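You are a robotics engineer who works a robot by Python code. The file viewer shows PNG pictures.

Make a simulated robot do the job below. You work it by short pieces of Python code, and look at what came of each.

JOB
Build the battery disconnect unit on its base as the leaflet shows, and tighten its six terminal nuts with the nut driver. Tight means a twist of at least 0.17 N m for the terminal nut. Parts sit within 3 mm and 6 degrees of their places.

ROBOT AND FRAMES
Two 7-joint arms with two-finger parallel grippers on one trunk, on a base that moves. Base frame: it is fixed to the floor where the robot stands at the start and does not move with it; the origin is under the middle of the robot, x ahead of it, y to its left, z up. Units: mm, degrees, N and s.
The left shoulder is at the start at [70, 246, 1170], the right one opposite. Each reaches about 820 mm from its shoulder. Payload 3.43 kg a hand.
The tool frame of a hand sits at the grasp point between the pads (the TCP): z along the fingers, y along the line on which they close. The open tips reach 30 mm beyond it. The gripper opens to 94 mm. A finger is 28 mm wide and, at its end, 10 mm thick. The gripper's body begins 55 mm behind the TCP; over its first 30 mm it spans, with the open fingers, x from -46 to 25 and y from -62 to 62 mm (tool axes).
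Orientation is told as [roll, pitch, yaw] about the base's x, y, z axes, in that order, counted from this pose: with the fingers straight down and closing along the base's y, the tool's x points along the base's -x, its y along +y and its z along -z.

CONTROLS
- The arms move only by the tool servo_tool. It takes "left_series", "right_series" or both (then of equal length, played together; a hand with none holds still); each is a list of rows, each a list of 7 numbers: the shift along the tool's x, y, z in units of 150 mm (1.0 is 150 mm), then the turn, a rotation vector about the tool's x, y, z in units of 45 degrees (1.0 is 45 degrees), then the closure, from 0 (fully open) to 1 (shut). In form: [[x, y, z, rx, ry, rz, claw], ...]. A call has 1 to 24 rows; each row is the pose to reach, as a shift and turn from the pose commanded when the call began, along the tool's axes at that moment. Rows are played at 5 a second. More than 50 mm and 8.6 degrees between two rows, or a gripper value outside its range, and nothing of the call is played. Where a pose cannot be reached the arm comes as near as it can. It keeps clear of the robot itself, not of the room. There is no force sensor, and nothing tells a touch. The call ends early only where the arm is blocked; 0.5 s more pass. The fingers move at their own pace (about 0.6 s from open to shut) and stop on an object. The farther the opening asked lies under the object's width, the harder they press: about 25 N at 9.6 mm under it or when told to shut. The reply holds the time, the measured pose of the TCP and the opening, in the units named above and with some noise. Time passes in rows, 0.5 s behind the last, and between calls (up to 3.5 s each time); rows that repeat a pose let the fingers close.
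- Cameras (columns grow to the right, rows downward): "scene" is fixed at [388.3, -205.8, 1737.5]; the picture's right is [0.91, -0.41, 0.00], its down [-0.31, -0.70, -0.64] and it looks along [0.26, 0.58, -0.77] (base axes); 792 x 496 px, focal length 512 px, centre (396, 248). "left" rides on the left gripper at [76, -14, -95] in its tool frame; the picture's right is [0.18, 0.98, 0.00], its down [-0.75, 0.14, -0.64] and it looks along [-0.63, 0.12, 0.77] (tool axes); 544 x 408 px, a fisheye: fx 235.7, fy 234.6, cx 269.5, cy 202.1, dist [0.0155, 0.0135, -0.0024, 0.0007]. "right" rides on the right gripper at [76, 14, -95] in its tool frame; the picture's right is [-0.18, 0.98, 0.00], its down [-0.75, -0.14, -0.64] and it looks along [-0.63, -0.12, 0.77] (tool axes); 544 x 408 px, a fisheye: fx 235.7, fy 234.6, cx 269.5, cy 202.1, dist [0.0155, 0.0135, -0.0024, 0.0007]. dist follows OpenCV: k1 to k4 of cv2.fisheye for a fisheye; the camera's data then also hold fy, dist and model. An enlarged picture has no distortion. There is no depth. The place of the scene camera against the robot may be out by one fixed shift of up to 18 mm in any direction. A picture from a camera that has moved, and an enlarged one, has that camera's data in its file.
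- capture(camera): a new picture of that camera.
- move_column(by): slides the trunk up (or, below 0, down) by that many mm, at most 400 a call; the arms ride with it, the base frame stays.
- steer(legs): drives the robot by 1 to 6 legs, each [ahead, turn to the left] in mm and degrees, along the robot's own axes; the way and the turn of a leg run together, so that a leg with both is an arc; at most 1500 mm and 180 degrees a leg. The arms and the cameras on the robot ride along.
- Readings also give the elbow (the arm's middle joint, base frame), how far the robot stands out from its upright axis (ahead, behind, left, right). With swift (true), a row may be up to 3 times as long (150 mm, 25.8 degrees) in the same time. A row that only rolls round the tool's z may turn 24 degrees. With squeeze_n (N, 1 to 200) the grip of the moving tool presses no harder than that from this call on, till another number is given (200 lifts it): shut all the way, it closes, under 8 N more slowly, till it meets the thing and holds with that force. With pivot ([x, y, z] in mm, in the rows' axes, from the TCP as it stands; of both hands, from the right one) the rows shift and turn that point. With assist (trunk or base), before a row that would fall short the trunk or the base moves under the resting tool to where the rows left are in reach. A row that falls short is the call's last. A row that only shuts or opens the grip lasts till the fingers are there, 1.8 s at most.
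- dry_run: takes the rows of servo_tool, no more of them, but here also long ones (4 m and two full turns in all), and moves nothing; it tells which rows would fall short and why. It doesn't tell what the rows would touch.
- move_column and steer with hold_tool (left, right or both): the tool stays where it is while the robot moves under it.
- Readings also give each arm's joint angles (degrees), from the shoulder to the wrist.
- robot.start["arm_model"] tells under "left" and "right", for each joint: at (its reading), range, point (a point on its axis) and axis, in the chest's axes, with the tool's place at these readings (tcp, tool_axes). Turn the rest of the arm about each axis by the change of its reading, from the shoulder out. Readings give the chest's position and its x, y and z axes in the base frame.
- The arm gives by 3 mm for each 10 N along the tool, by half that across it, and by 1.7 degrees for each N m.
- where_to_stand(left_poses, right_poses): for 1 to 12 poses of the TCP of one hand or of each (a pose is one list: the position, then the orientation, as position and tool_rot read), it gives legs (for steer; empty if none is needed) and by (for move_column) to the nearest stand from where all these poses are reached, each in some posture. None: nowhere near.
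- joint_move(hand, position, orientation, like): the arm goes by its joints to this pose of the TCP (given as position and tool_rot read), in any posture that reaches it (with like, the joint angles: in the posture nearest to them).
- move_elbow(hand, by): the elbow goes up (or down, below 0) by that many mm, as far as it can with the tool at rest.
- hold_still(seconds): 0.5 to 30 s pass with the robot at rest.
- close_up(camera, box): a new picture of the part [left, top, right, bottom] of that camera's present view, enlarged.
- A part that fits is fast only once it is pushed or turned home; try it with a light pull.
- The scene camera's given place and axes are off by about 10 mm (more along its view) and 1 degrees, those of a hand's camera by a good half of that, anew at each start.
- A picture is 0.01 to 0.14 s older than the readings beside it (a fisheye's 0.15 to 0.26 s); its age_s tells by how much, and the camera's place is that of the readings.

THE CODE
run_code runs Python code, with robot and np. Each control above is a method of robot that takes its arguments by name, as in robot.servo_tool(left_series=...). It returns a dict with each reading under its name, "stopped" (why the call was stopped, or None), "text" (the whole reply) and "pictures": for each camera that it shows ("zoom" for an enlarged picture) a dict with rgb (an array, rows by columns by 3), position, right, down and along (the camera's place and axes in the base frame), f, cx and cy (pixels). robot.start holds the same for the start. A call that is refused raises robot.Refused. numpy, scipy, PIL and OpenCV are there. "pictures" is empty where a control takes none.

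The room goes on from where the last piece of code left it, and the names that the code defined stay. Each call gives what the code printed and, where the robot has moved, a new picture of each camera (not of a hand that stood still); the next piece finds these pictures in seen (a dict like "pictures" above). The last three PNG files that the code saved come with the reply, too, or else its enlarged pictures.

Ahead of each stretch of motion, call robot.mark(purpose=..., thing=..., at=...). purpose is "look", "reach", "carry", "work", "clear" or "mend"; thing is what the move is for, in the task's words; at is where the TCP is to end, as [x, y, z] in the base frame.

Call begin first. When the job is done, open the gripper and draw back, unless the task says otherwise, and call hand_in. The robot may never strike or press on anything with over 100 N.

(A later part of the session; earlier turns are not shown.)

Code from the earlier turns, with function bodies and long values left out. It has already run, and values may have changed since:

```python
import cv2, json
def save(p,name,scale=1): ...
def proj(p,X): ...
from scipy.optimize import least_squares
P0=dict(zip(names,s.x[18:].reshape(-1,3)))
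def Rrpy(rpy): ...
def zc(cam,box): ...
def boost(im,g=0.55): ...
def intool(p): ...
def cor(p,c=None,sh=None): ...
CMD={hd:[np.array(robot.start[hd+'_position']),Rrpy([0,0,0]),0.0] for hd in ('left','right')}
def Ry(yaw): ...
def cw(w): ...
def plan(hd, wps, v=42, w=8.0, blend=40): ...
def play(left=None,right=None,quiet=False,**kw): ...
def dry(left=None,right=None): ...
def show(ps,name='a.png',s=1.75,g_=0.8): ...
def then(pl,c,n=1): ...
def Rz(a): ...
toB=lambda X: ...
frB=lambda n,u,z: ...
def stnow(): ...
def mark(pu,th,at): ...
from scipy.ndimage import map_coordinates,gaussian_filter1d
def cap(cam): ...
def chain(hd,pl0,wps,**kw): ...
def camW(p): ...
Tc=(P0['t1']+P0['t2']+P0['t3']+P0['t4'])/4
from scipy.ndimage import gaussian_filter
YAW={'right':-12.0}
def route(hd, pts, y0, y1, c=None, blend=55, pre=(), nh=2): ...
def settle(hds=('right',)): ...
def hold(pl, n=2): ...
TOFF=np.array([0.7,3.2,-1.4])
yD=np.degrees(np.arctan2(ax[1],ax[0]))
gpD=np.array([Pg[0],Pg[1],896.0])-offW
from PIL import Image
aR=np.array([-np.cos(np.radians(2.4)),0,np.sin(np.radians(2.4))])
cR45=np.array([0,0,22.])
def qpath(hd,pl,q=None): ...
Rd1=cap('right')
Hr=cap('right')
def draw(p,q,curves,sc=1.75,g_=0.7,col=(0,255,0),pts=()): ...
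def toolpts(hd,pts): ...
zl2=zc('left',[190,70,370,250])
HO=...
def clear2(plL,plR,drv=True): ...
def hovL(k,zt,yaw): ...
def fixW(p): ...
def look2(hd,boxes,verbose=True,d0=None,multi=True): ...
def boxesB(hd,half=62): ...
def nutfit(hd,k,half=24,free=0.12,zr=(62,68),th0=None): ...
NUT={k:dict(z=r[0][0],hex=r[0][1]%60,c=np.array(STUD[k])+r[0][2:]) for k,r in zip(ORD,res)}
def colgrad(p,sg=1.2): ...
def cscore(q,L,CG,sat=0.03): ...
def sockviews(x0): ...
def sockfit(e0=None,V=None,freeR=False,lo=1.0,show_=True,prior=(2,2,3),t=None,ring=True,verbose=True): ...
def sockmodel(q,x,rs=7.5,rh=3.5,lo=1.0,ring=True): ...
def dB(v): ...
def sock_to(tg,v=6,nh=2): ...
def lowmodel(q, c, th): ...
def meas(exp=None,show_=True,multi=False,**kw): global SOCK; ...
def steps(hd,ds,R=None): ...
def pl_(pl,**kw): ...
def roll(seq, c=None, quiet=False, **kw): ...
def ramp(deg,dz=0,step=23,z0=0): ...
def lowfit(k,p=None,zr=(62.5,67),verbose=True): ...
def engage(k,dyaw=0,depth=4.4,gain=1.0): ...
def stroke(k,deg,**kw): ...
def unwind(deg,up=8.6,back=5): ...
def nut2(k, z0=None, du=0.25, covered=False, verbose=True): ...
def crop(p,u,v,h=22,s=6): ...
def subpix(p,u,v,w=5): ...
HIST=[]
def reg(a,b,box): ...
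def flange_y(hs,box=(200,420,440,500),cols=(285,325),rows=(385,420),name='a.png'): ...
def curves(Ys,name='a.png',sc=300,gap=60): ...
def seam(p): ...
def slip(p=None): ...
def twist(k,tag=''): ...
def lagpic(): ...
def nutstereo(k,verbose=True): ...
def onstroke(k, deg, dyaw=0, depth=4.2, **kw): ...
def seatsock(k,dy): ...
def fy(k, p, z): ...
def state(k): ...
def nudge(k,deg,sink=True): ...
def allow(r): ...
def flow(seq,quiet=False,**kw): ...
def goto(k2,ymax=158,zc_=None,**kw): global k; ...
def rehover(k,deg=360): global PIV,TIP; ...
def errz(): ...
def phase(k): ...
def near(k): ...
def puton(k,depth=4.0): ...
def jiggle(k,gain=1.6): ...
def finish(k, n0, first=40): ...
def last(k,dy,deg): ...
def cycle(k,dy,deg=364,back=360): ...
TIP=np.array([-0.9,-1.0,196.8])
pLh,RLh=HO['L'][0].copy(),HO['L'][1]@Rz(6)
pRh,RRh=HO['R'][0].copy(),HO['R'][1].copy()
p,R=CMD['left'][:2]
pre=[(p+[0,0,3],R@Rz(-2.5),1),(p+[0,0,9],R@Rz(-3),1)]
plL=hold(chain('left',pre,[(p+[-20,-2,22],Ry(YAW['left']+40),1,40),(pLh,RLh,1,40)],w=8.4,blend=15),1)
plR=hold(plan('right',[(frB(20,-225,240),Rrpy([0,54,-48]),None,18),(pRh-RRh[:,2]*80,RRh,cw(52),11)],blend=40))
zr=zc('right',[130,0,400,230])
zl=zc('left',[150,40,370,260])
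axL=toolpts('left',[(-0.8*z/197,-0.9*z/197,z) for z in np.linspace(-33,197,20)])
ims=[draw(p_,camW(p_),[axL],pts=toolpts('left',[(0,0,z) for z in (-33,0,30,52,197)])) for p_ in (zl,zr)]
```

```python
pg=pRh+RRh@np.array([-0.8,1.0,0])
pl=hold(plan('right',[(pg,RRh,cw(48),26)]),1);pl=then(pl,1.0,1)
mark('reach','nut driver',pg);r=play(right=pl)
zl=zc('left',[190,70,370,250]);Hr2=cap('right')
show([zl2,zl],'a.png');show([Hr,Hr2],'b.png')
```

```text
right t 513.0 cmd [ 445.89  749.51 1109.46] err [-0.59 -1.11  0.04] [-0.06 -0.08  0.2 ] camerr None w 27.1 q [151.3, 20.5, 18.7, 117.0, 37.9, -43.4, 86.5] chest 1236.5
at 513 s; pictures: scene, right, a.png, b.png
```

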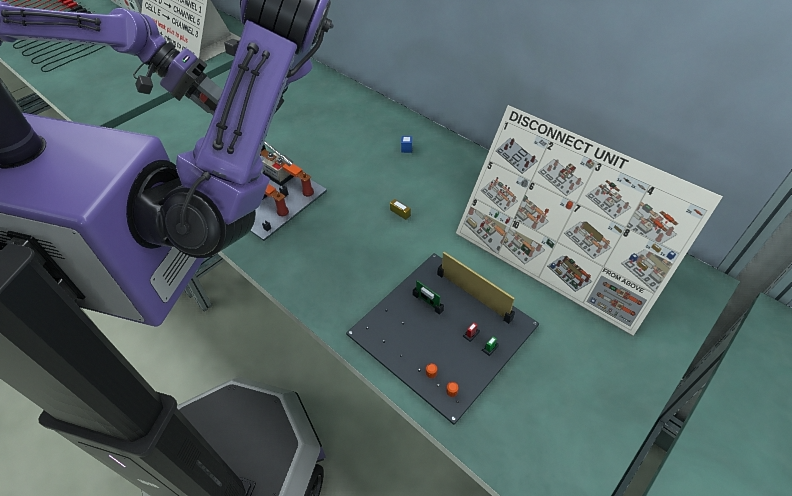

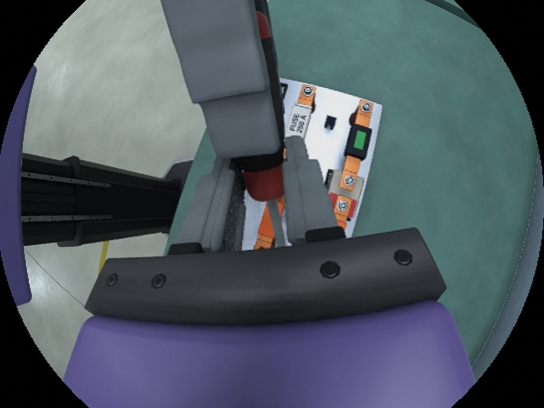

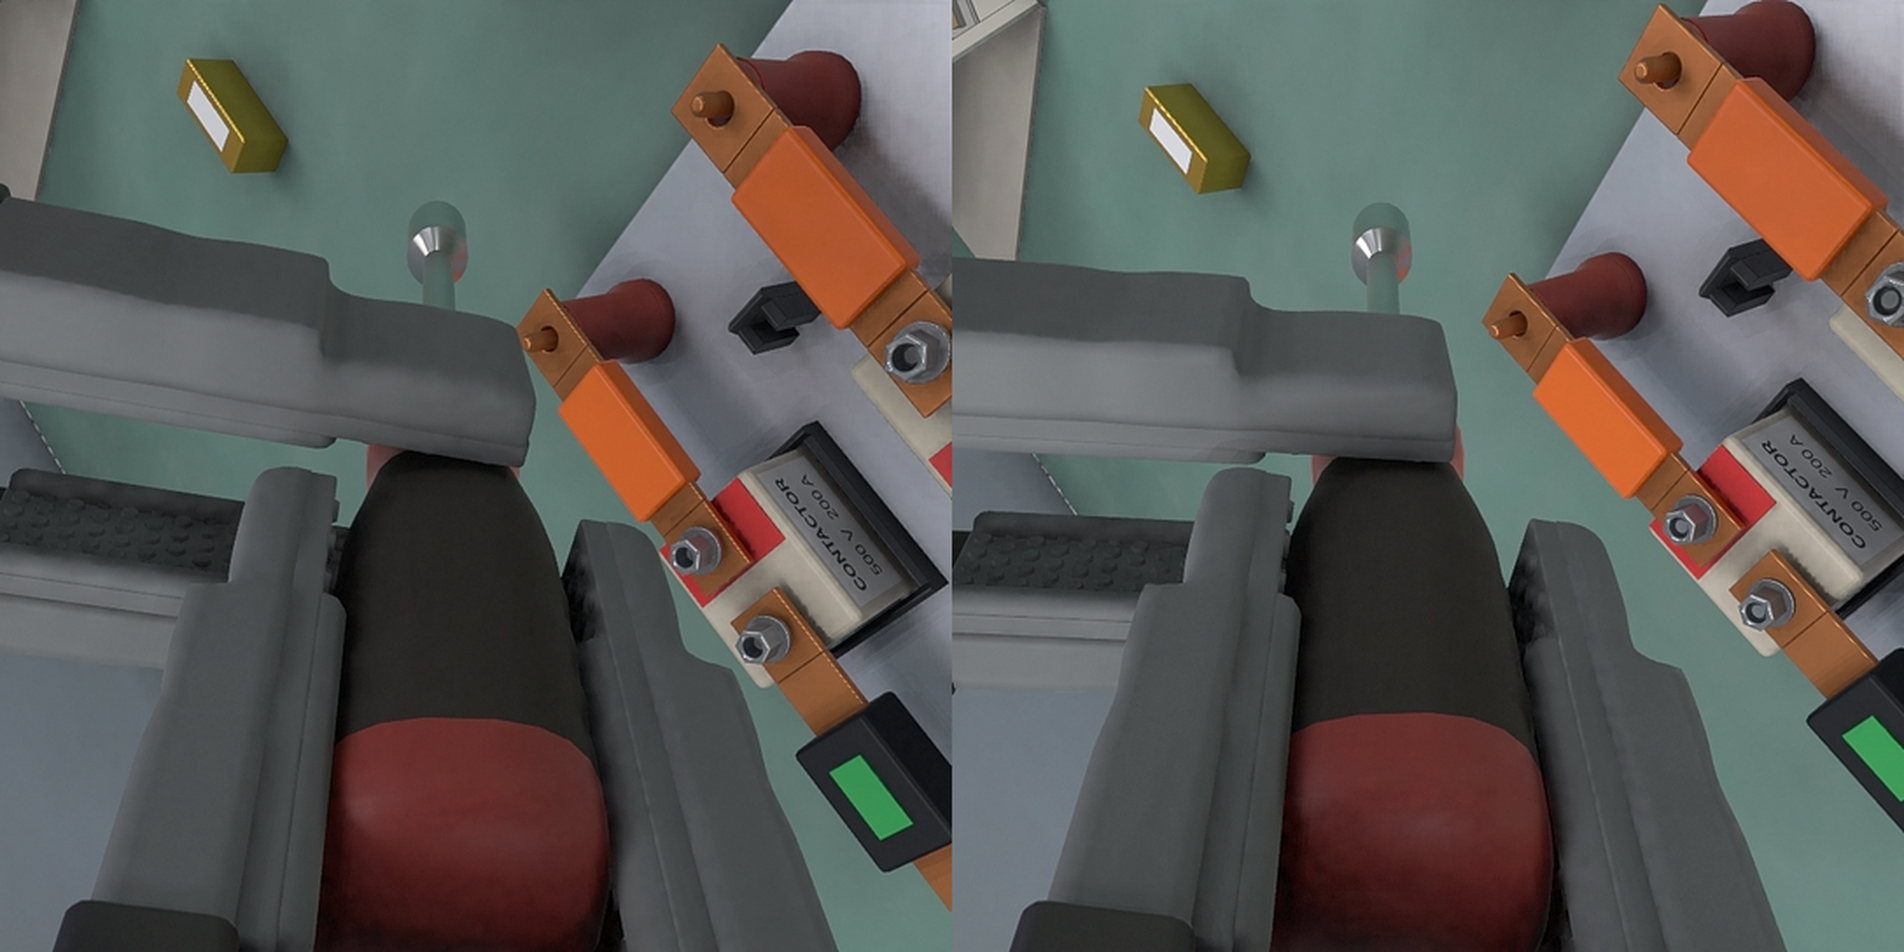

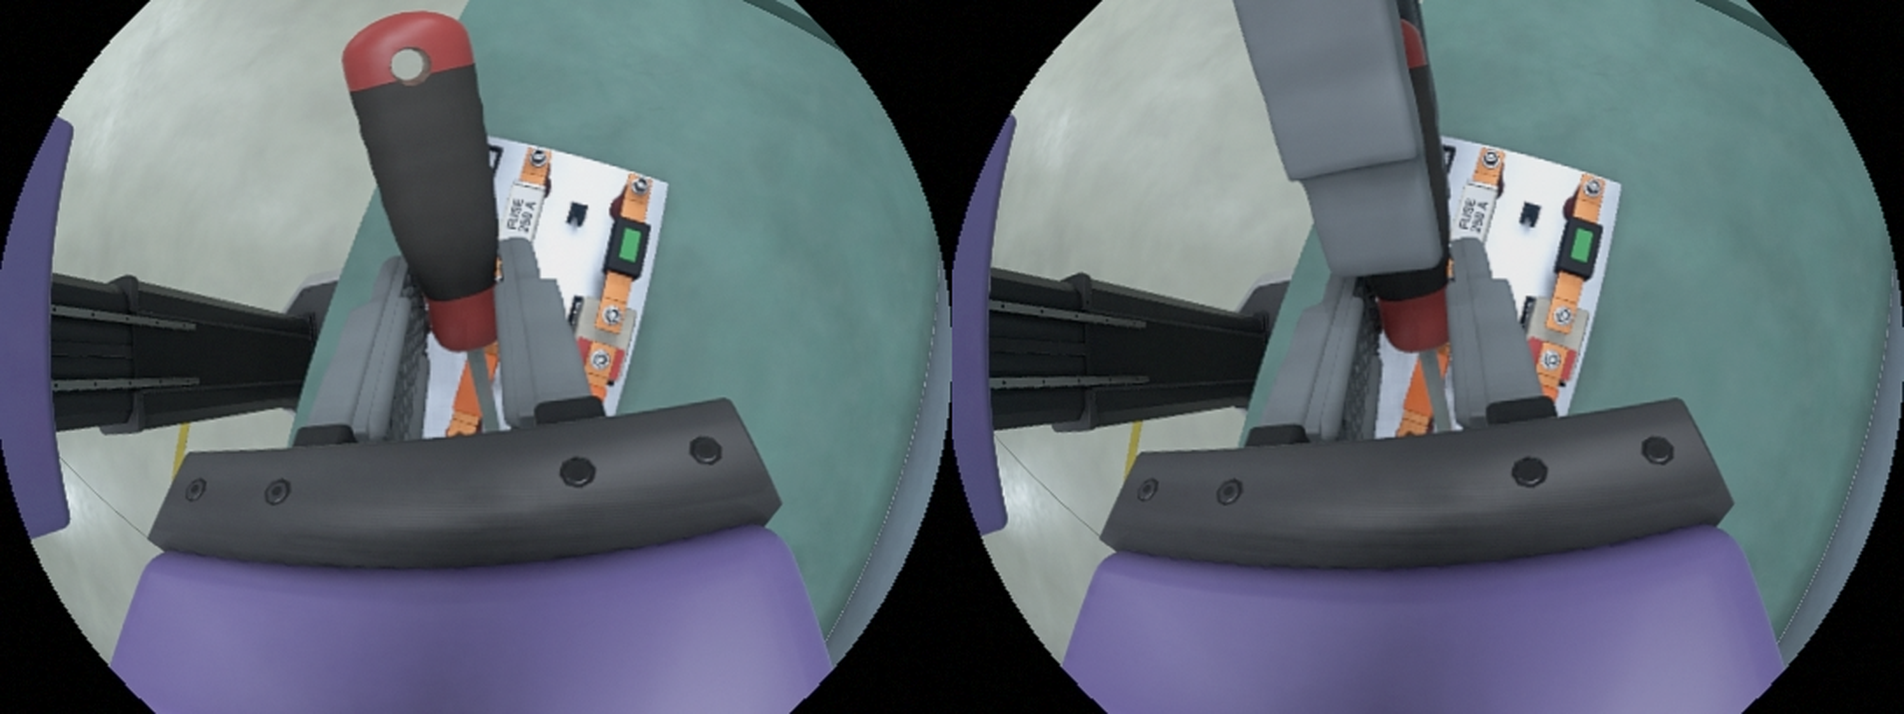

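```python
p,R=CMD['left'][:2]
pPark=np.array([275,975,1160.])
plL=hold(chain('left',[(p,R,cw(52))]*2,[(p-R[:,2]*90,R,cw(52),32),(pPark,R,cw(52),36)],blend=35),1)
plR=hold([tuple(CMD['right'])]*5+plan('right',[(gpD+[0,0,70],Ry(yD),1,42),(gpD+[0,0,9],Ry(yD),1,22)],blend=40,w=8.0))
print(len(plL),len(plR),qpath('left',plL)[-1],qpath('right',plR)[-1])
print([round((a[0]+a[1]@(cR45+aR*144))[2]) for a in plR[5:]])
rr=dry(left=plL,right=plR)
if 'every row' in rr['text']:
    mark('carry','nut driver',plR[-1][0]);r=play(left=plL,right=plR);YAW['right']=yD
    show([Rd1,cap('right')],'a.png')
```

```text
12 21 (array([110.18,  64.96,  74.34,  98.93, -18.19, -80.71,  42.52]), np.float64(0.00011503461619146711)) (array([126.33,  13.9 ,   0.21,  99.46, -10.41, -31.62,  38.82]), np.float64(3.553936246893167e-05))
[989, 981, 974, 968, 963, 958, 954, 949, 945, 940, 925, 903, 884, 878, 877, 877]
dry 21 every row is in reach
left t 517.9 cmd [ 275.  975. 1160.] err [-0.1 -0.2 -0.7] [ 0.02 -0.31 -0.2 ] camerr None w 51.7 q [109.8, 65.1, 74.7, 99.1, -18.3, -80.5, 42.2] chest 1237.6
right t 517.9 cmd [656.41 632.58 905.  ] err [-0.21 -2.78 -0.1 ] [-0.22  0.01  0.07] camerr None w 27.0 q [126.5, 14.0, 0.1, 99.8, -10.8, -31.6, 39.1] chest 1237.6
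at 518 s; pictures: scene, right, left, a.png
```

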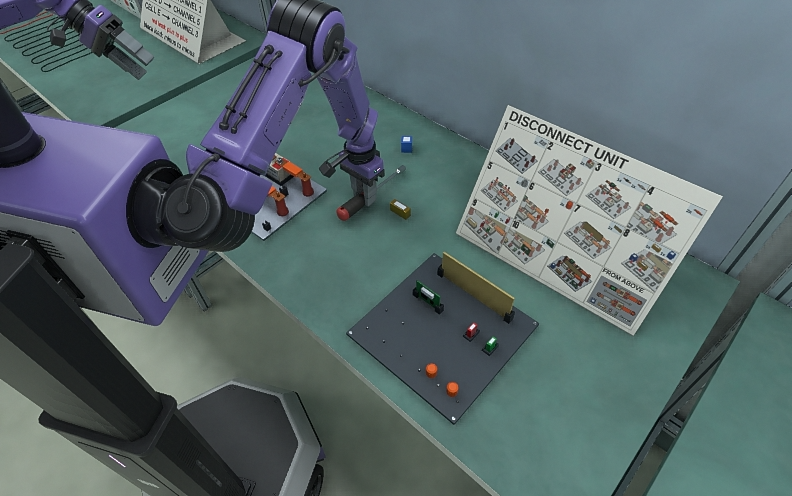

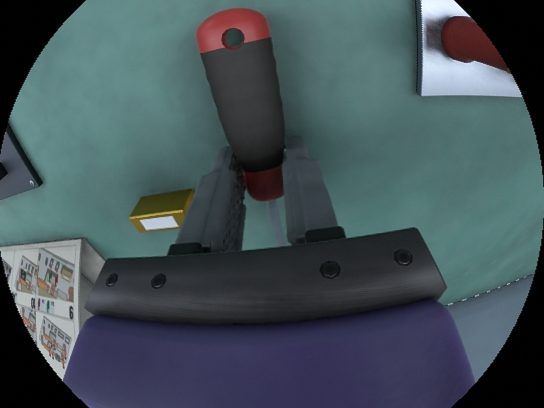

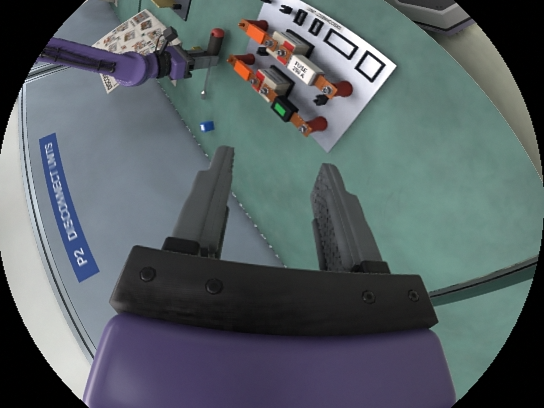

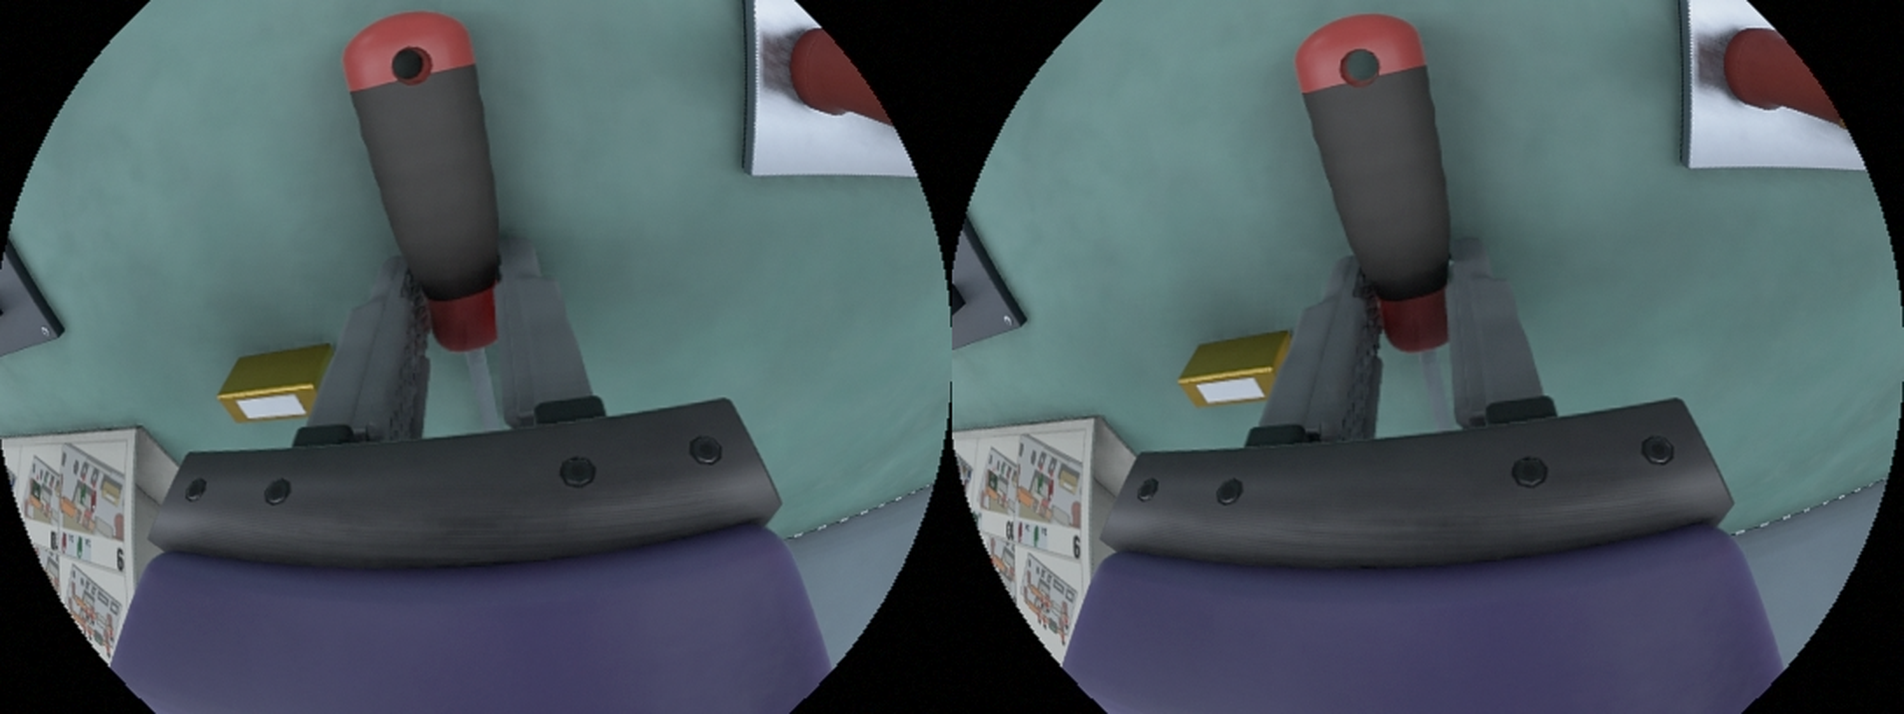

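View /workdir/runs/start0/leaf_rect.png

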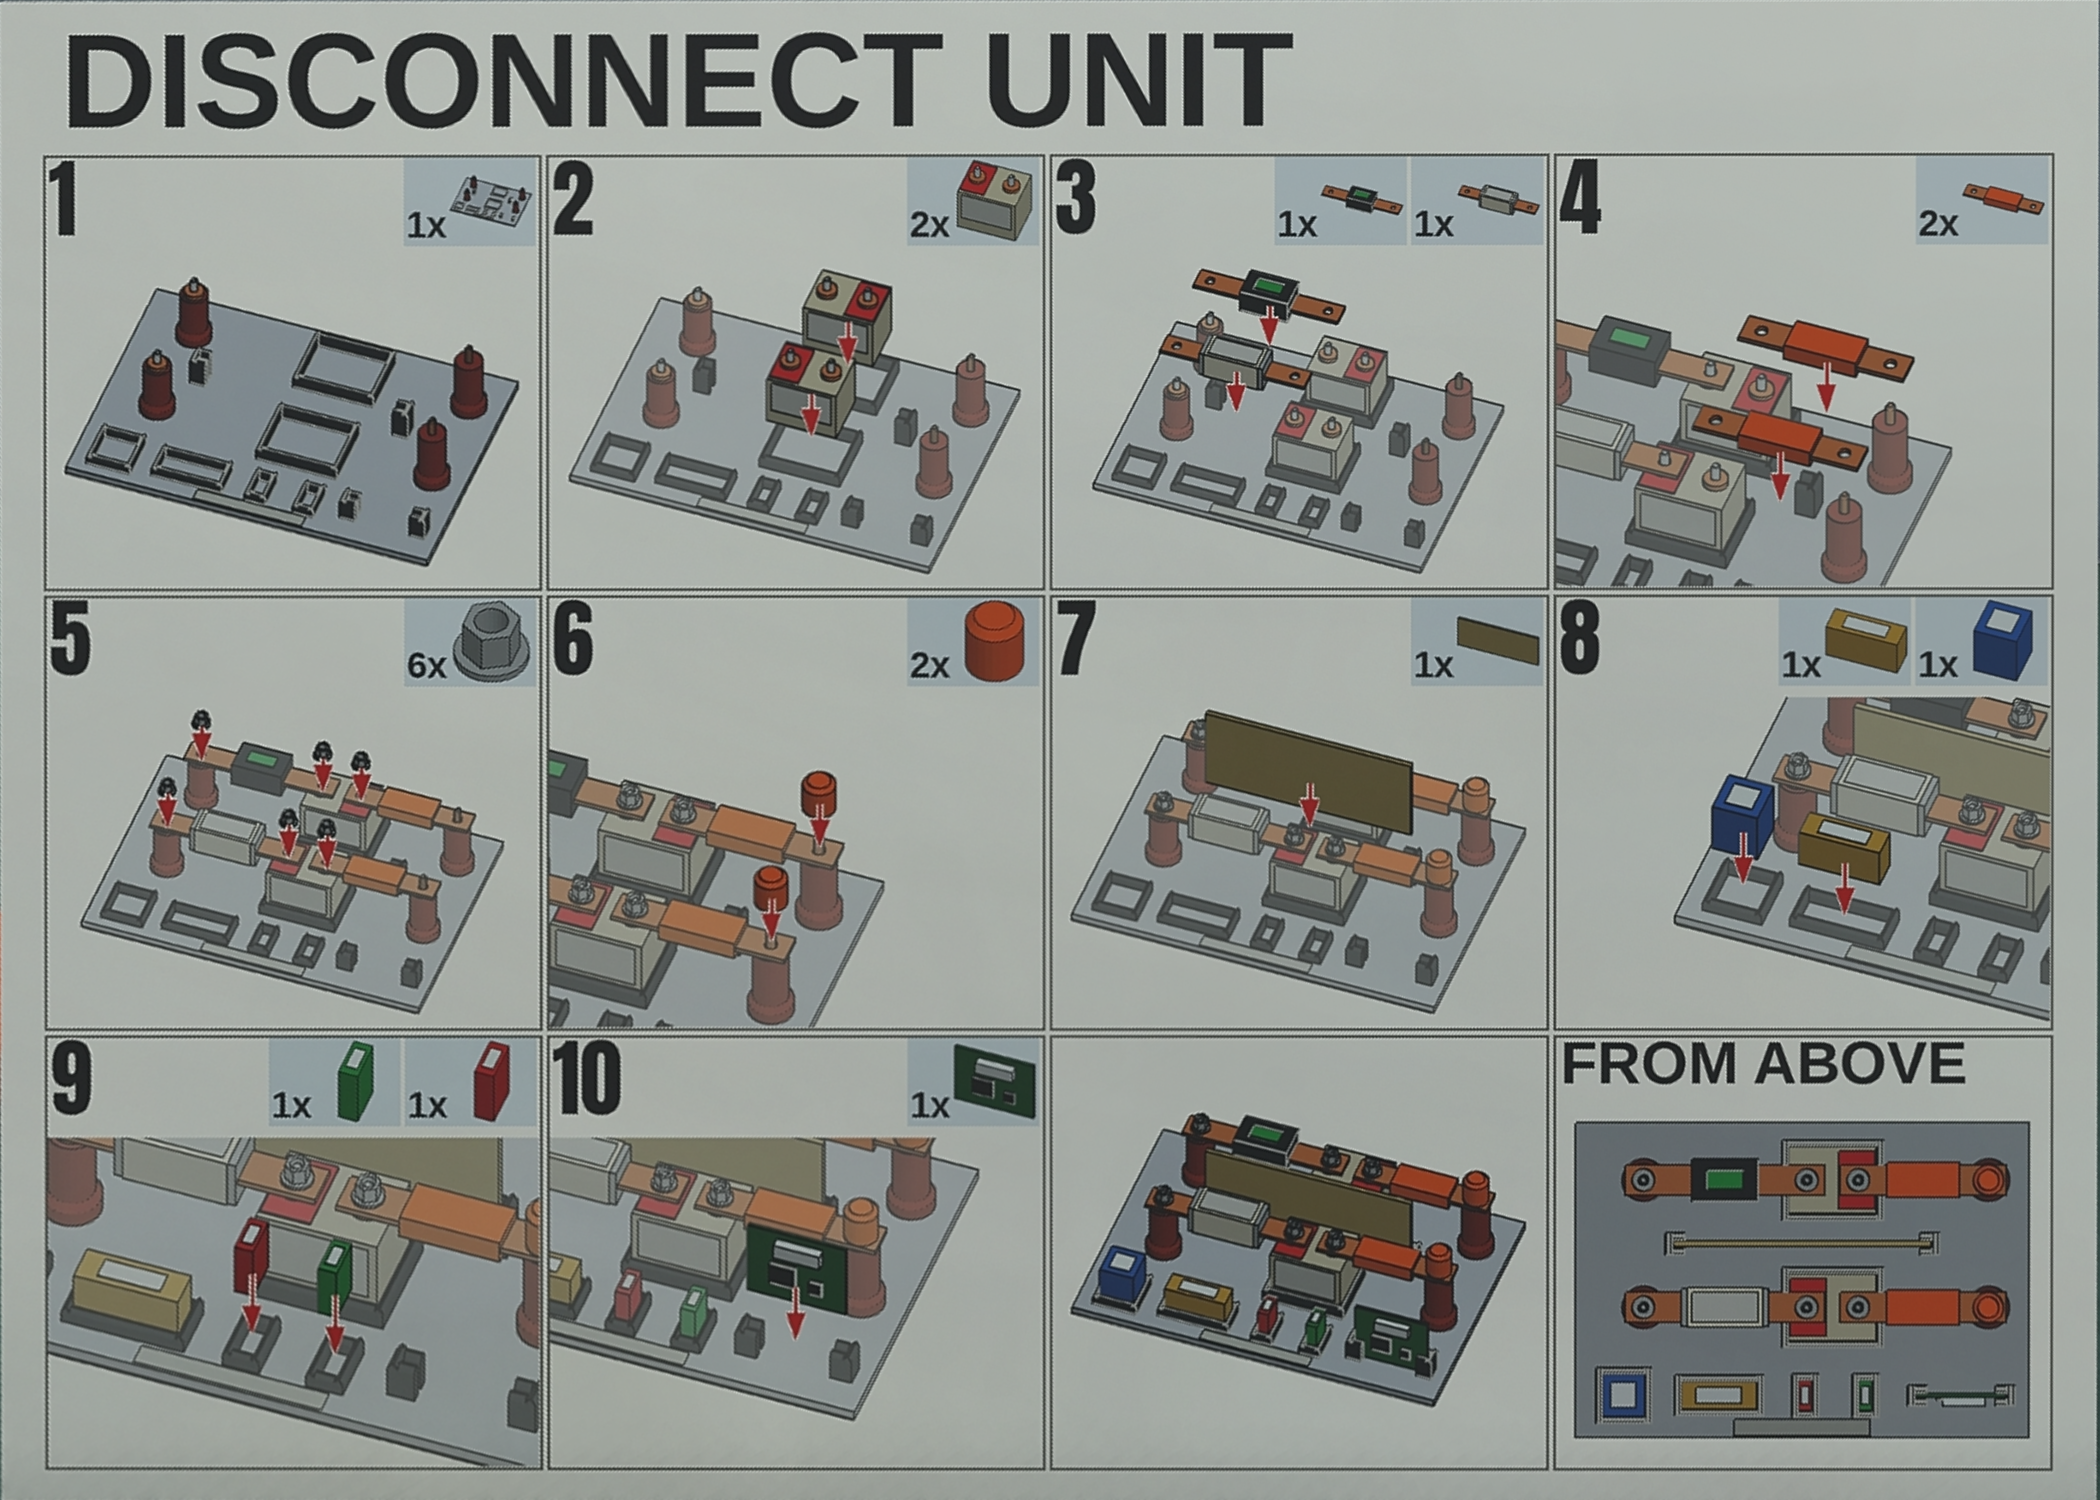

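```python
a=zc('scene',[400,345,500,407.6]);b=zc('scene',[400,245,540,332.7])
save(boost(a['rgb'],0.7),'a.png',1.75);save(boost(b['rgb'],0.7),'b.png',1.75)
print({k_:np.round(v,1) for k_,v in P0.items() if k_[:2] in('ca','rf','gf','rs','rl','pc','ba')});print(list(P0));print(TOFF,Tc)
```

```text
{'gf': array([722.4, 163.1, 896.3]), 'cap2': array([614.7, 116.5, 889. ]), 'cap1': array([597.4, 164.4, 889. ]), 'rl1': array([819.9, 768.3, 893.3]), 'rl2': array([827.7, 783.2, 893.4]), 'rl3': array([842.7, 775.5, 893.4]), 'rl4': array([834.9, 760.2, 893.3]), 'rs1': array([707.1, 577.2, 885.9]), 'rs2': array([716.9, 581.5, 886. ]), 'rs3': array([729.3, 554.3, 886. ]), 'rs4': array([719.7, 549.8, 885.9])}
['sh1', 'sh2', 'bFR', 'bFL', 'bBR', 'sRL', 'pFR', 'pBR', 't1', 't2', 't3', 't4', 'cB1', 'cB2', 'gf', 'cap2', 'cap1', 'n6', 'n5', 'n1', 'res', 'fu1', 'rel', 'dh', 'g1', 'g2', 'g3', 'g4', 'sc1', 'sc2', 'sc3', 'sc4', 'cA1', 'cA2', 'b11', 'b12', 'cAr1', 'cAr2', 'bBL', 'sFL', 'lb1', 'lb2', 'lf', 'fu2', 'rl1', 'rl2', 'rl3', 'rl4', 'rs1', 'rs2', 'rs3', 'rs4', 'fr1', 'fr2', 'ff1', 'ff2']
[ 0.7  3.2 -1.4] [662.09 240.65 868.07]
at 518 s; pictures: a.png, b.png
```

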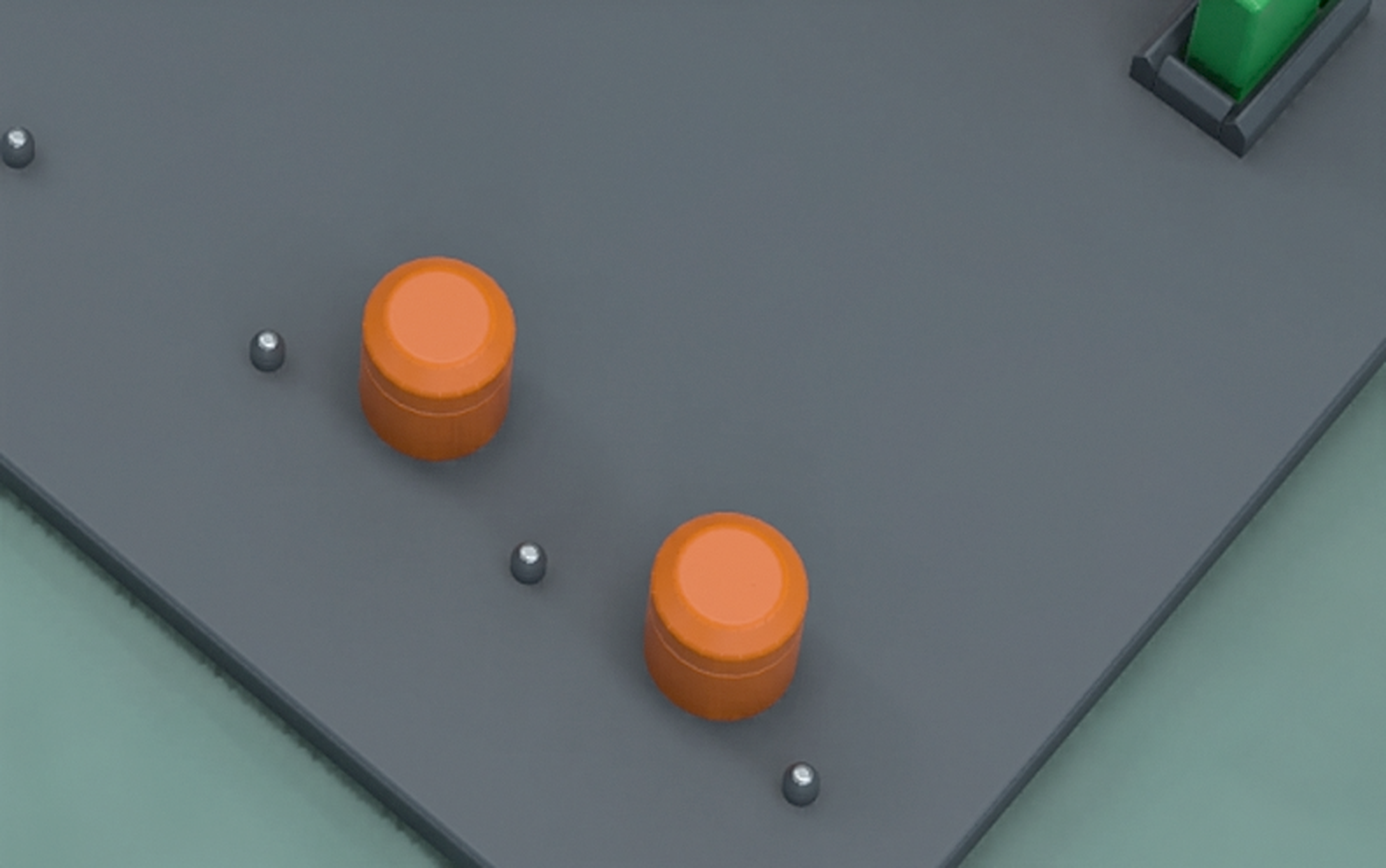

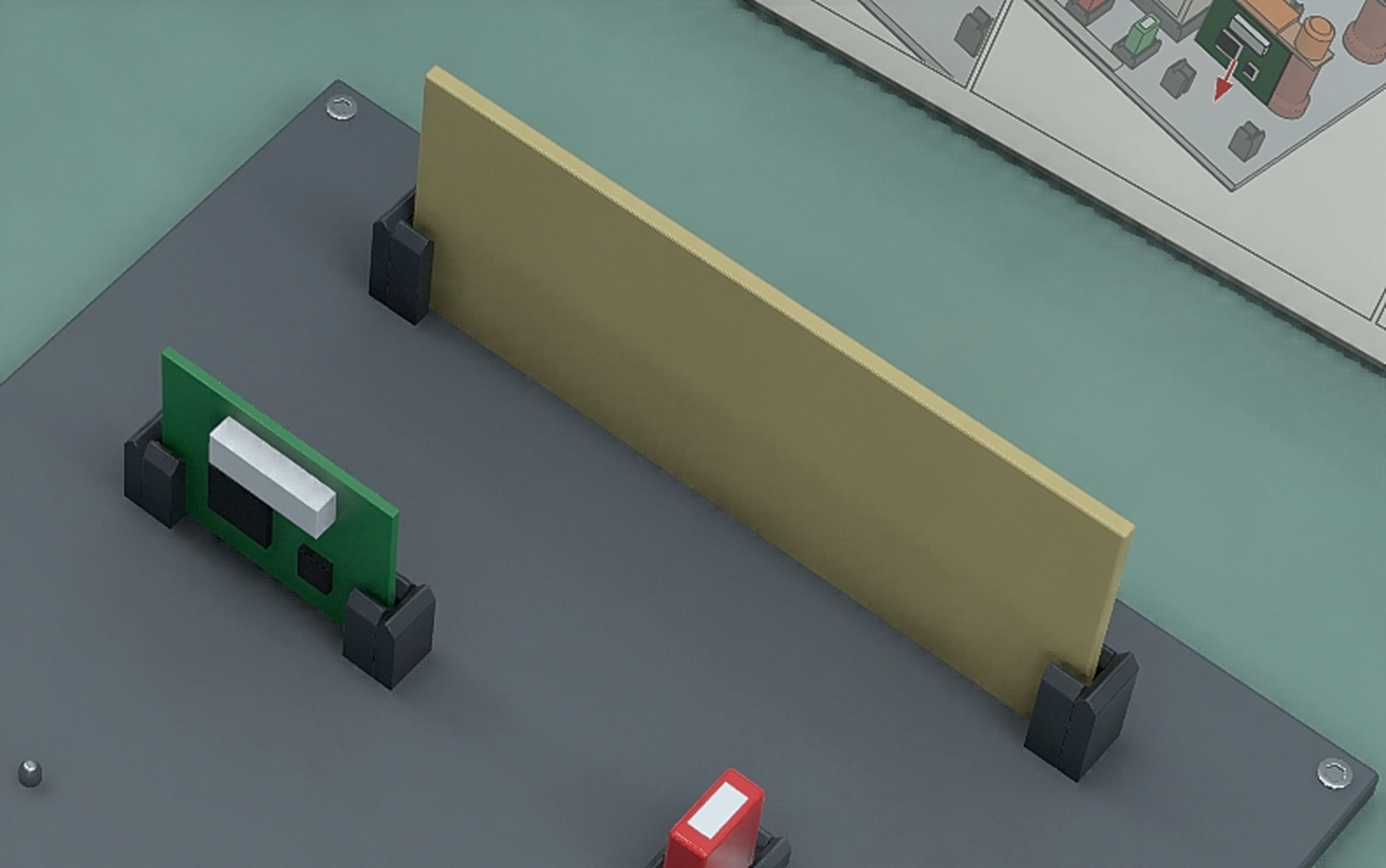

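```python
p,R=CMD['right'][:2];pd=np.array([655.6,634.0,897.2])
pl=[(p+(pd-p)*0.55,R,1),(pd,R,1),(pd,R,cw(38))]
mark('carry','nut driver',pd);r=play(right=pl)
Rd2=cap('right');show([Rd1,Rd2],'a.png')
pc=P0['cap1']+TOFF
for y1 in (22.8,0,-20):
    pl=chain('right',[(pd+[0,0,12],R,cw(42))],[(pd+[0,0,75],R,cw(42),28)]);keep=YAW['right']
    pl=route('right',[(np.array([630,420,990.]),45,1),(np.array([pc[0],pc[1]+30,975.]),45,1),(np.array([pc[0],pc[1],945.]),25,0.3)],yD,y1,cw(38),pre=pl[:-1]);YAW['right']=keep
    print(y1,len(pl),qpath('right',pl)[-1]);dry(right=pl)
```

```text
right t 519.1 cmd [655.6 634.  897.2] err [ 0.1 -1.4  0.6] [-0.05 -0.13  0.07] camerr None w 38.0 q [125.0, 13.9, 0.3, 99.0, -11.0, -30.6, 38.8] chest 1237.6
22.8 19 (array([169.99,  36.5 , -81.53, 126.95,  22.43, -18.95, -68.3 ]), np.float64(0.0002281199802299433))
dry 19 every row is in reach
0 19 (array([169.84,  36.48, -81.48, 126.96,  22.86, -18.98, -45.84]), np.float64(0.00010034719952986293))
dry 19 every row is in reach
-20 19 (array([169.93,  36.49, -81.5 , 126.96,  22.59, -18.96, -25.62]), np.float64(9.947099805948709e-05))
dry 19 every row is in reach
at 519 s; pictures: scene, right, a.png
```

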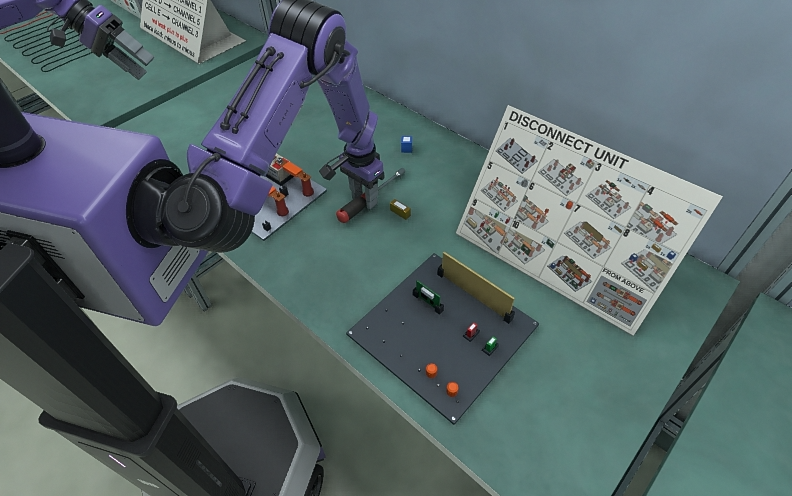

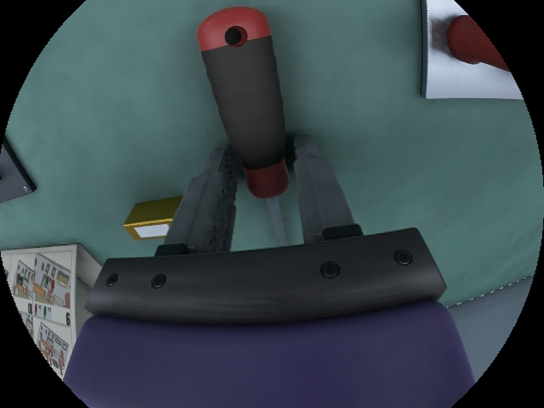

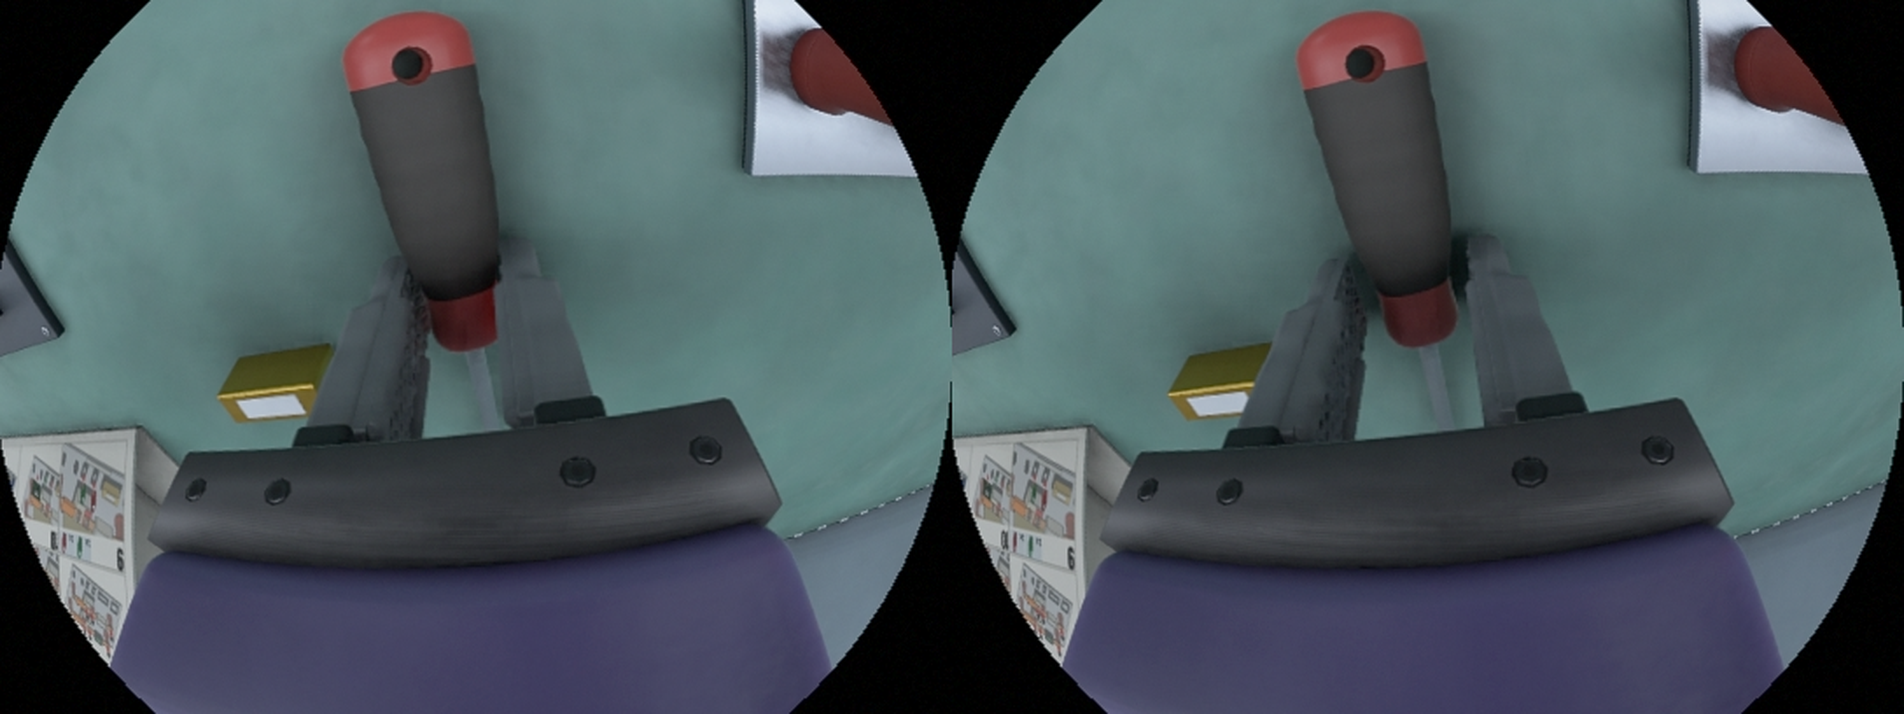

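```python
pl=route('right',[(pd+[0,0,80],30,0),(np.array([630,420,988.]),45,1),(np.array([pc[0],pc[1]+25,968.]),45,1),(np.array([pc[0],pc[1],943.]),22,0.3)],yD,24,cw(38),blend=45)
mark('reach','orange cap',pl[-1][0]);r=play(right=pl)
C1a=zc('right',[200,70,330,200]);save(boost(C1a['rgb'],0.8),'a.png',1.75)
```

```text
right t 523.1 cmd [598.13 167.57 943.  ] err [-0.83 -2.57  0.5 ] [-0.09 -0.04  0.1 ] camerr None w 38.0 q [168.9, 36.9, -81.5, 126.7, 26.0, -18.9, -72.9] chest 1237.8
at 523 s; pictures: scene, right, a.png
```

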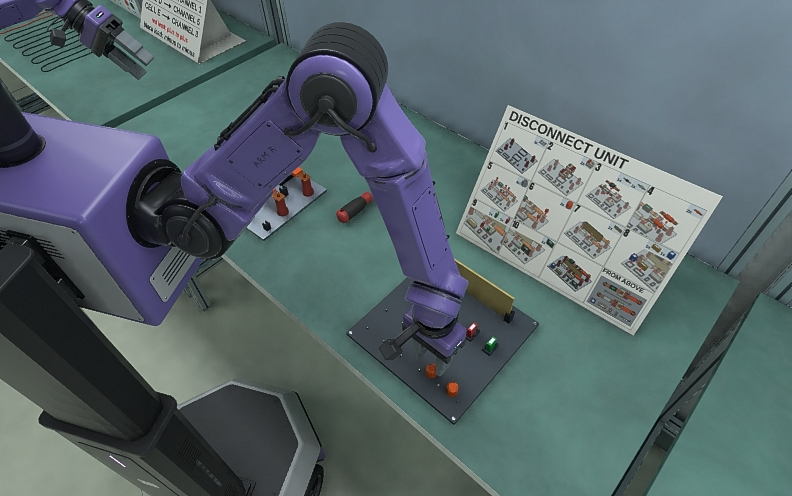

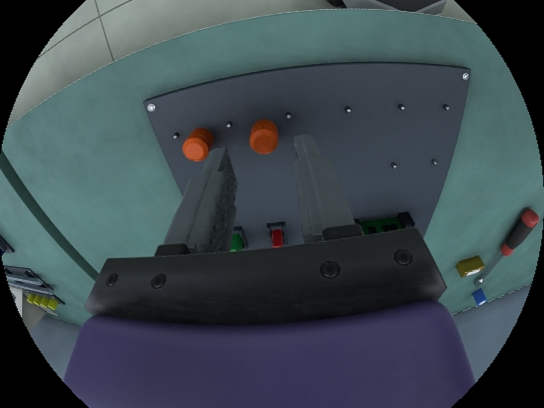

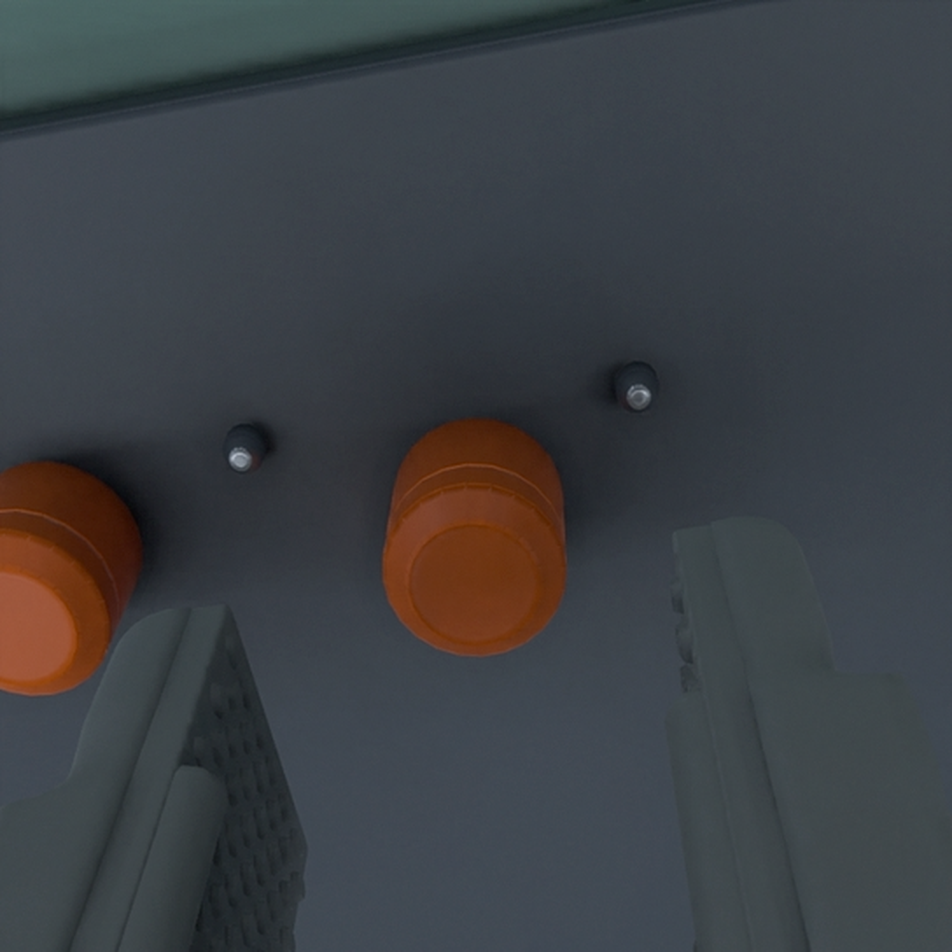

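```python
def outline(p,u,v,score,n=180,rmax=None):
    # sub-pixel outline of a convex blob round (u,v); score>0.5 inside
    a=np.linspace(0,2*np.pi,n,endpoint=False);rr=np.arange(0,rmax or 200,0.25);S=map_coordinates(score,[v+np.sin(a)[:,None]*rr,u+np.cos(a)[:,None]*rr],order=1,cval=0);out=[]
    for i in range(n):
        j=np.argmax(S[i]<0.5)
        if j>0: t=rr[j-1]+0.25*(S[i,j-1]-0.5)/(S[i,j-1]-S[i,j]);out.append((u+np.cos(a[i])*t,v+np.sin(a[i])*t))
    return np.array(out)
def orange(p):
    a=gaussian_filter(p['rgb'].astype(float),(0.7,0.7,0));return np.clip(((a[...,0]-a[...,2])/(a[...,0]+a[...,2]+6)+0.12)/0.72,0,1)
CAPD=dict(R=10.,h1=17.5,h2=20.5,r2=6.8)
def caprings(x,D,up=np.array([0,0,-1.]),n=72):
    a=np.linspace(0,2*np.pi,n+1);e1=np.cross([0,1.,0],up);e1/=np.linalg.norm(e1);e2=np.cross(up,e1);c=np.array(x[:3])
    return [c+h*up+r*(np.cos(a)[:,None]*e1+np.sin(a)[:,None]*e2) for r,h in ((D['R'],0.3),(D['R'],D['h1']),(D['r2'],D['h2']))]
def hulldist(q,X,uv):
    P=proj(q,X);H=P[cv2.convexHull(P.astype(np.float32),returnPoints=False)[:,0]];e=np.roll(H,-1,0)-H;nn=np.stack([e[:,1],-e[:,0]],1);nn/=np.linalg.norm(nn,axis=1,keepdims=True)+1e-12
    nn*=np.sign(((H-H.mean(0))*nn).sum(1))[:,None];return (uv@nn.T-(H*nn).sum(1)).max(1)
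def capfit(p,x0,free=(0,1),D=None,keep=None):
    D=dict(CAPD if D is None else D);q=cor(intool(p));uv=outline(p,*proj(q,np.array(x0[:3])-[0,0,10]),orange(p));x=np.array([*x0[:3],D['R'],D['h1']],float);free=list(free)
    if keep is not None: uv=uv[keep(uv)]
    def f(y):
        z=x.copy();z[free]=y;D.update(R=z[3],h1=z[4],h2=z[4]+3);return hulldist(q,np.vstack(caprings(z,D)),uv)
    s=least_squares(f,x[free],loss='cauchy',f_scale=0.7);f(s.x);x[free]=s.x
    im=draw(p,q,caprings(x,D),g_=0.6);print('cap in tool',x.round(2),'res',np.median(abs(s.fun)).round(2),'n',len(uv),'inl',(abs(s.fun)<1).sum());return x,im
x1,im=capfit(C1a,[0,0,76.2],(0,1,3,4));Image.fromarray(im).save('a.png')
```

```text
cap in tool [ 0.25 -0.81 76.2  10.04 18.85] res 0.12 n 180 inl 180
at 523 s; pictures: a.png
```

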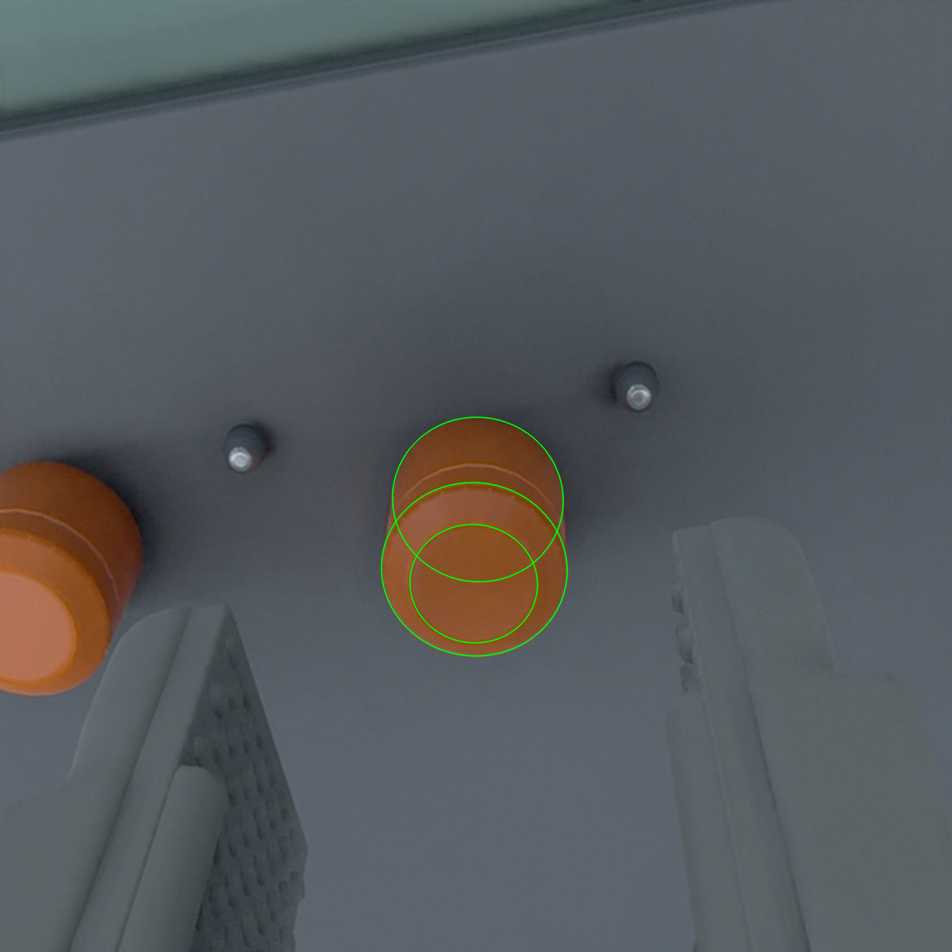

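```python
CAPD.update(R=10.02,h1=18.85,h2=21.85)
def pickat(x,zin,w,v=16,yaw=None):
    # x = the part's foot in the tool frame now; zin = where it is to be in the tool frame
    p,R,_=CMD['right'];pg=p+R@np.array([x[0],x[1],x[2]-zin]);R1=R if yaw is None else Ry(yaw)
    if yaw is not None: YAW['right']=yaw
    return hold(plan('right',[(pg,R1,cw(w),v)],w=8.4),1)
pl=then(pickat(x1,37,32),1.0);mark('reach','orange cap',pl[-1][0]);r=play(right=pl)
C1b=zc('right',[205,115,325,235]);x1b,im=capfit(C1b,[0,0,37],(0,1,2));Image.fromarray(im).save('a.png')
```

```text
right t 524.9 cmd [598.23 166.73 903.8 ] err [-0.53 -2.93  0.9 ] [-0.09 -0.04  0.1 ] camerr None w 18.5 q [165.0, 44.3, -79.0, 123.4, 37.7, -14.8, -85.9] chest 1236.4
cap in tool [-0.14 -0.2  36.3  10.02 18.85] res 1.15 n 180 inl 88
at 525 s; pictures: scene, right, a.png
```

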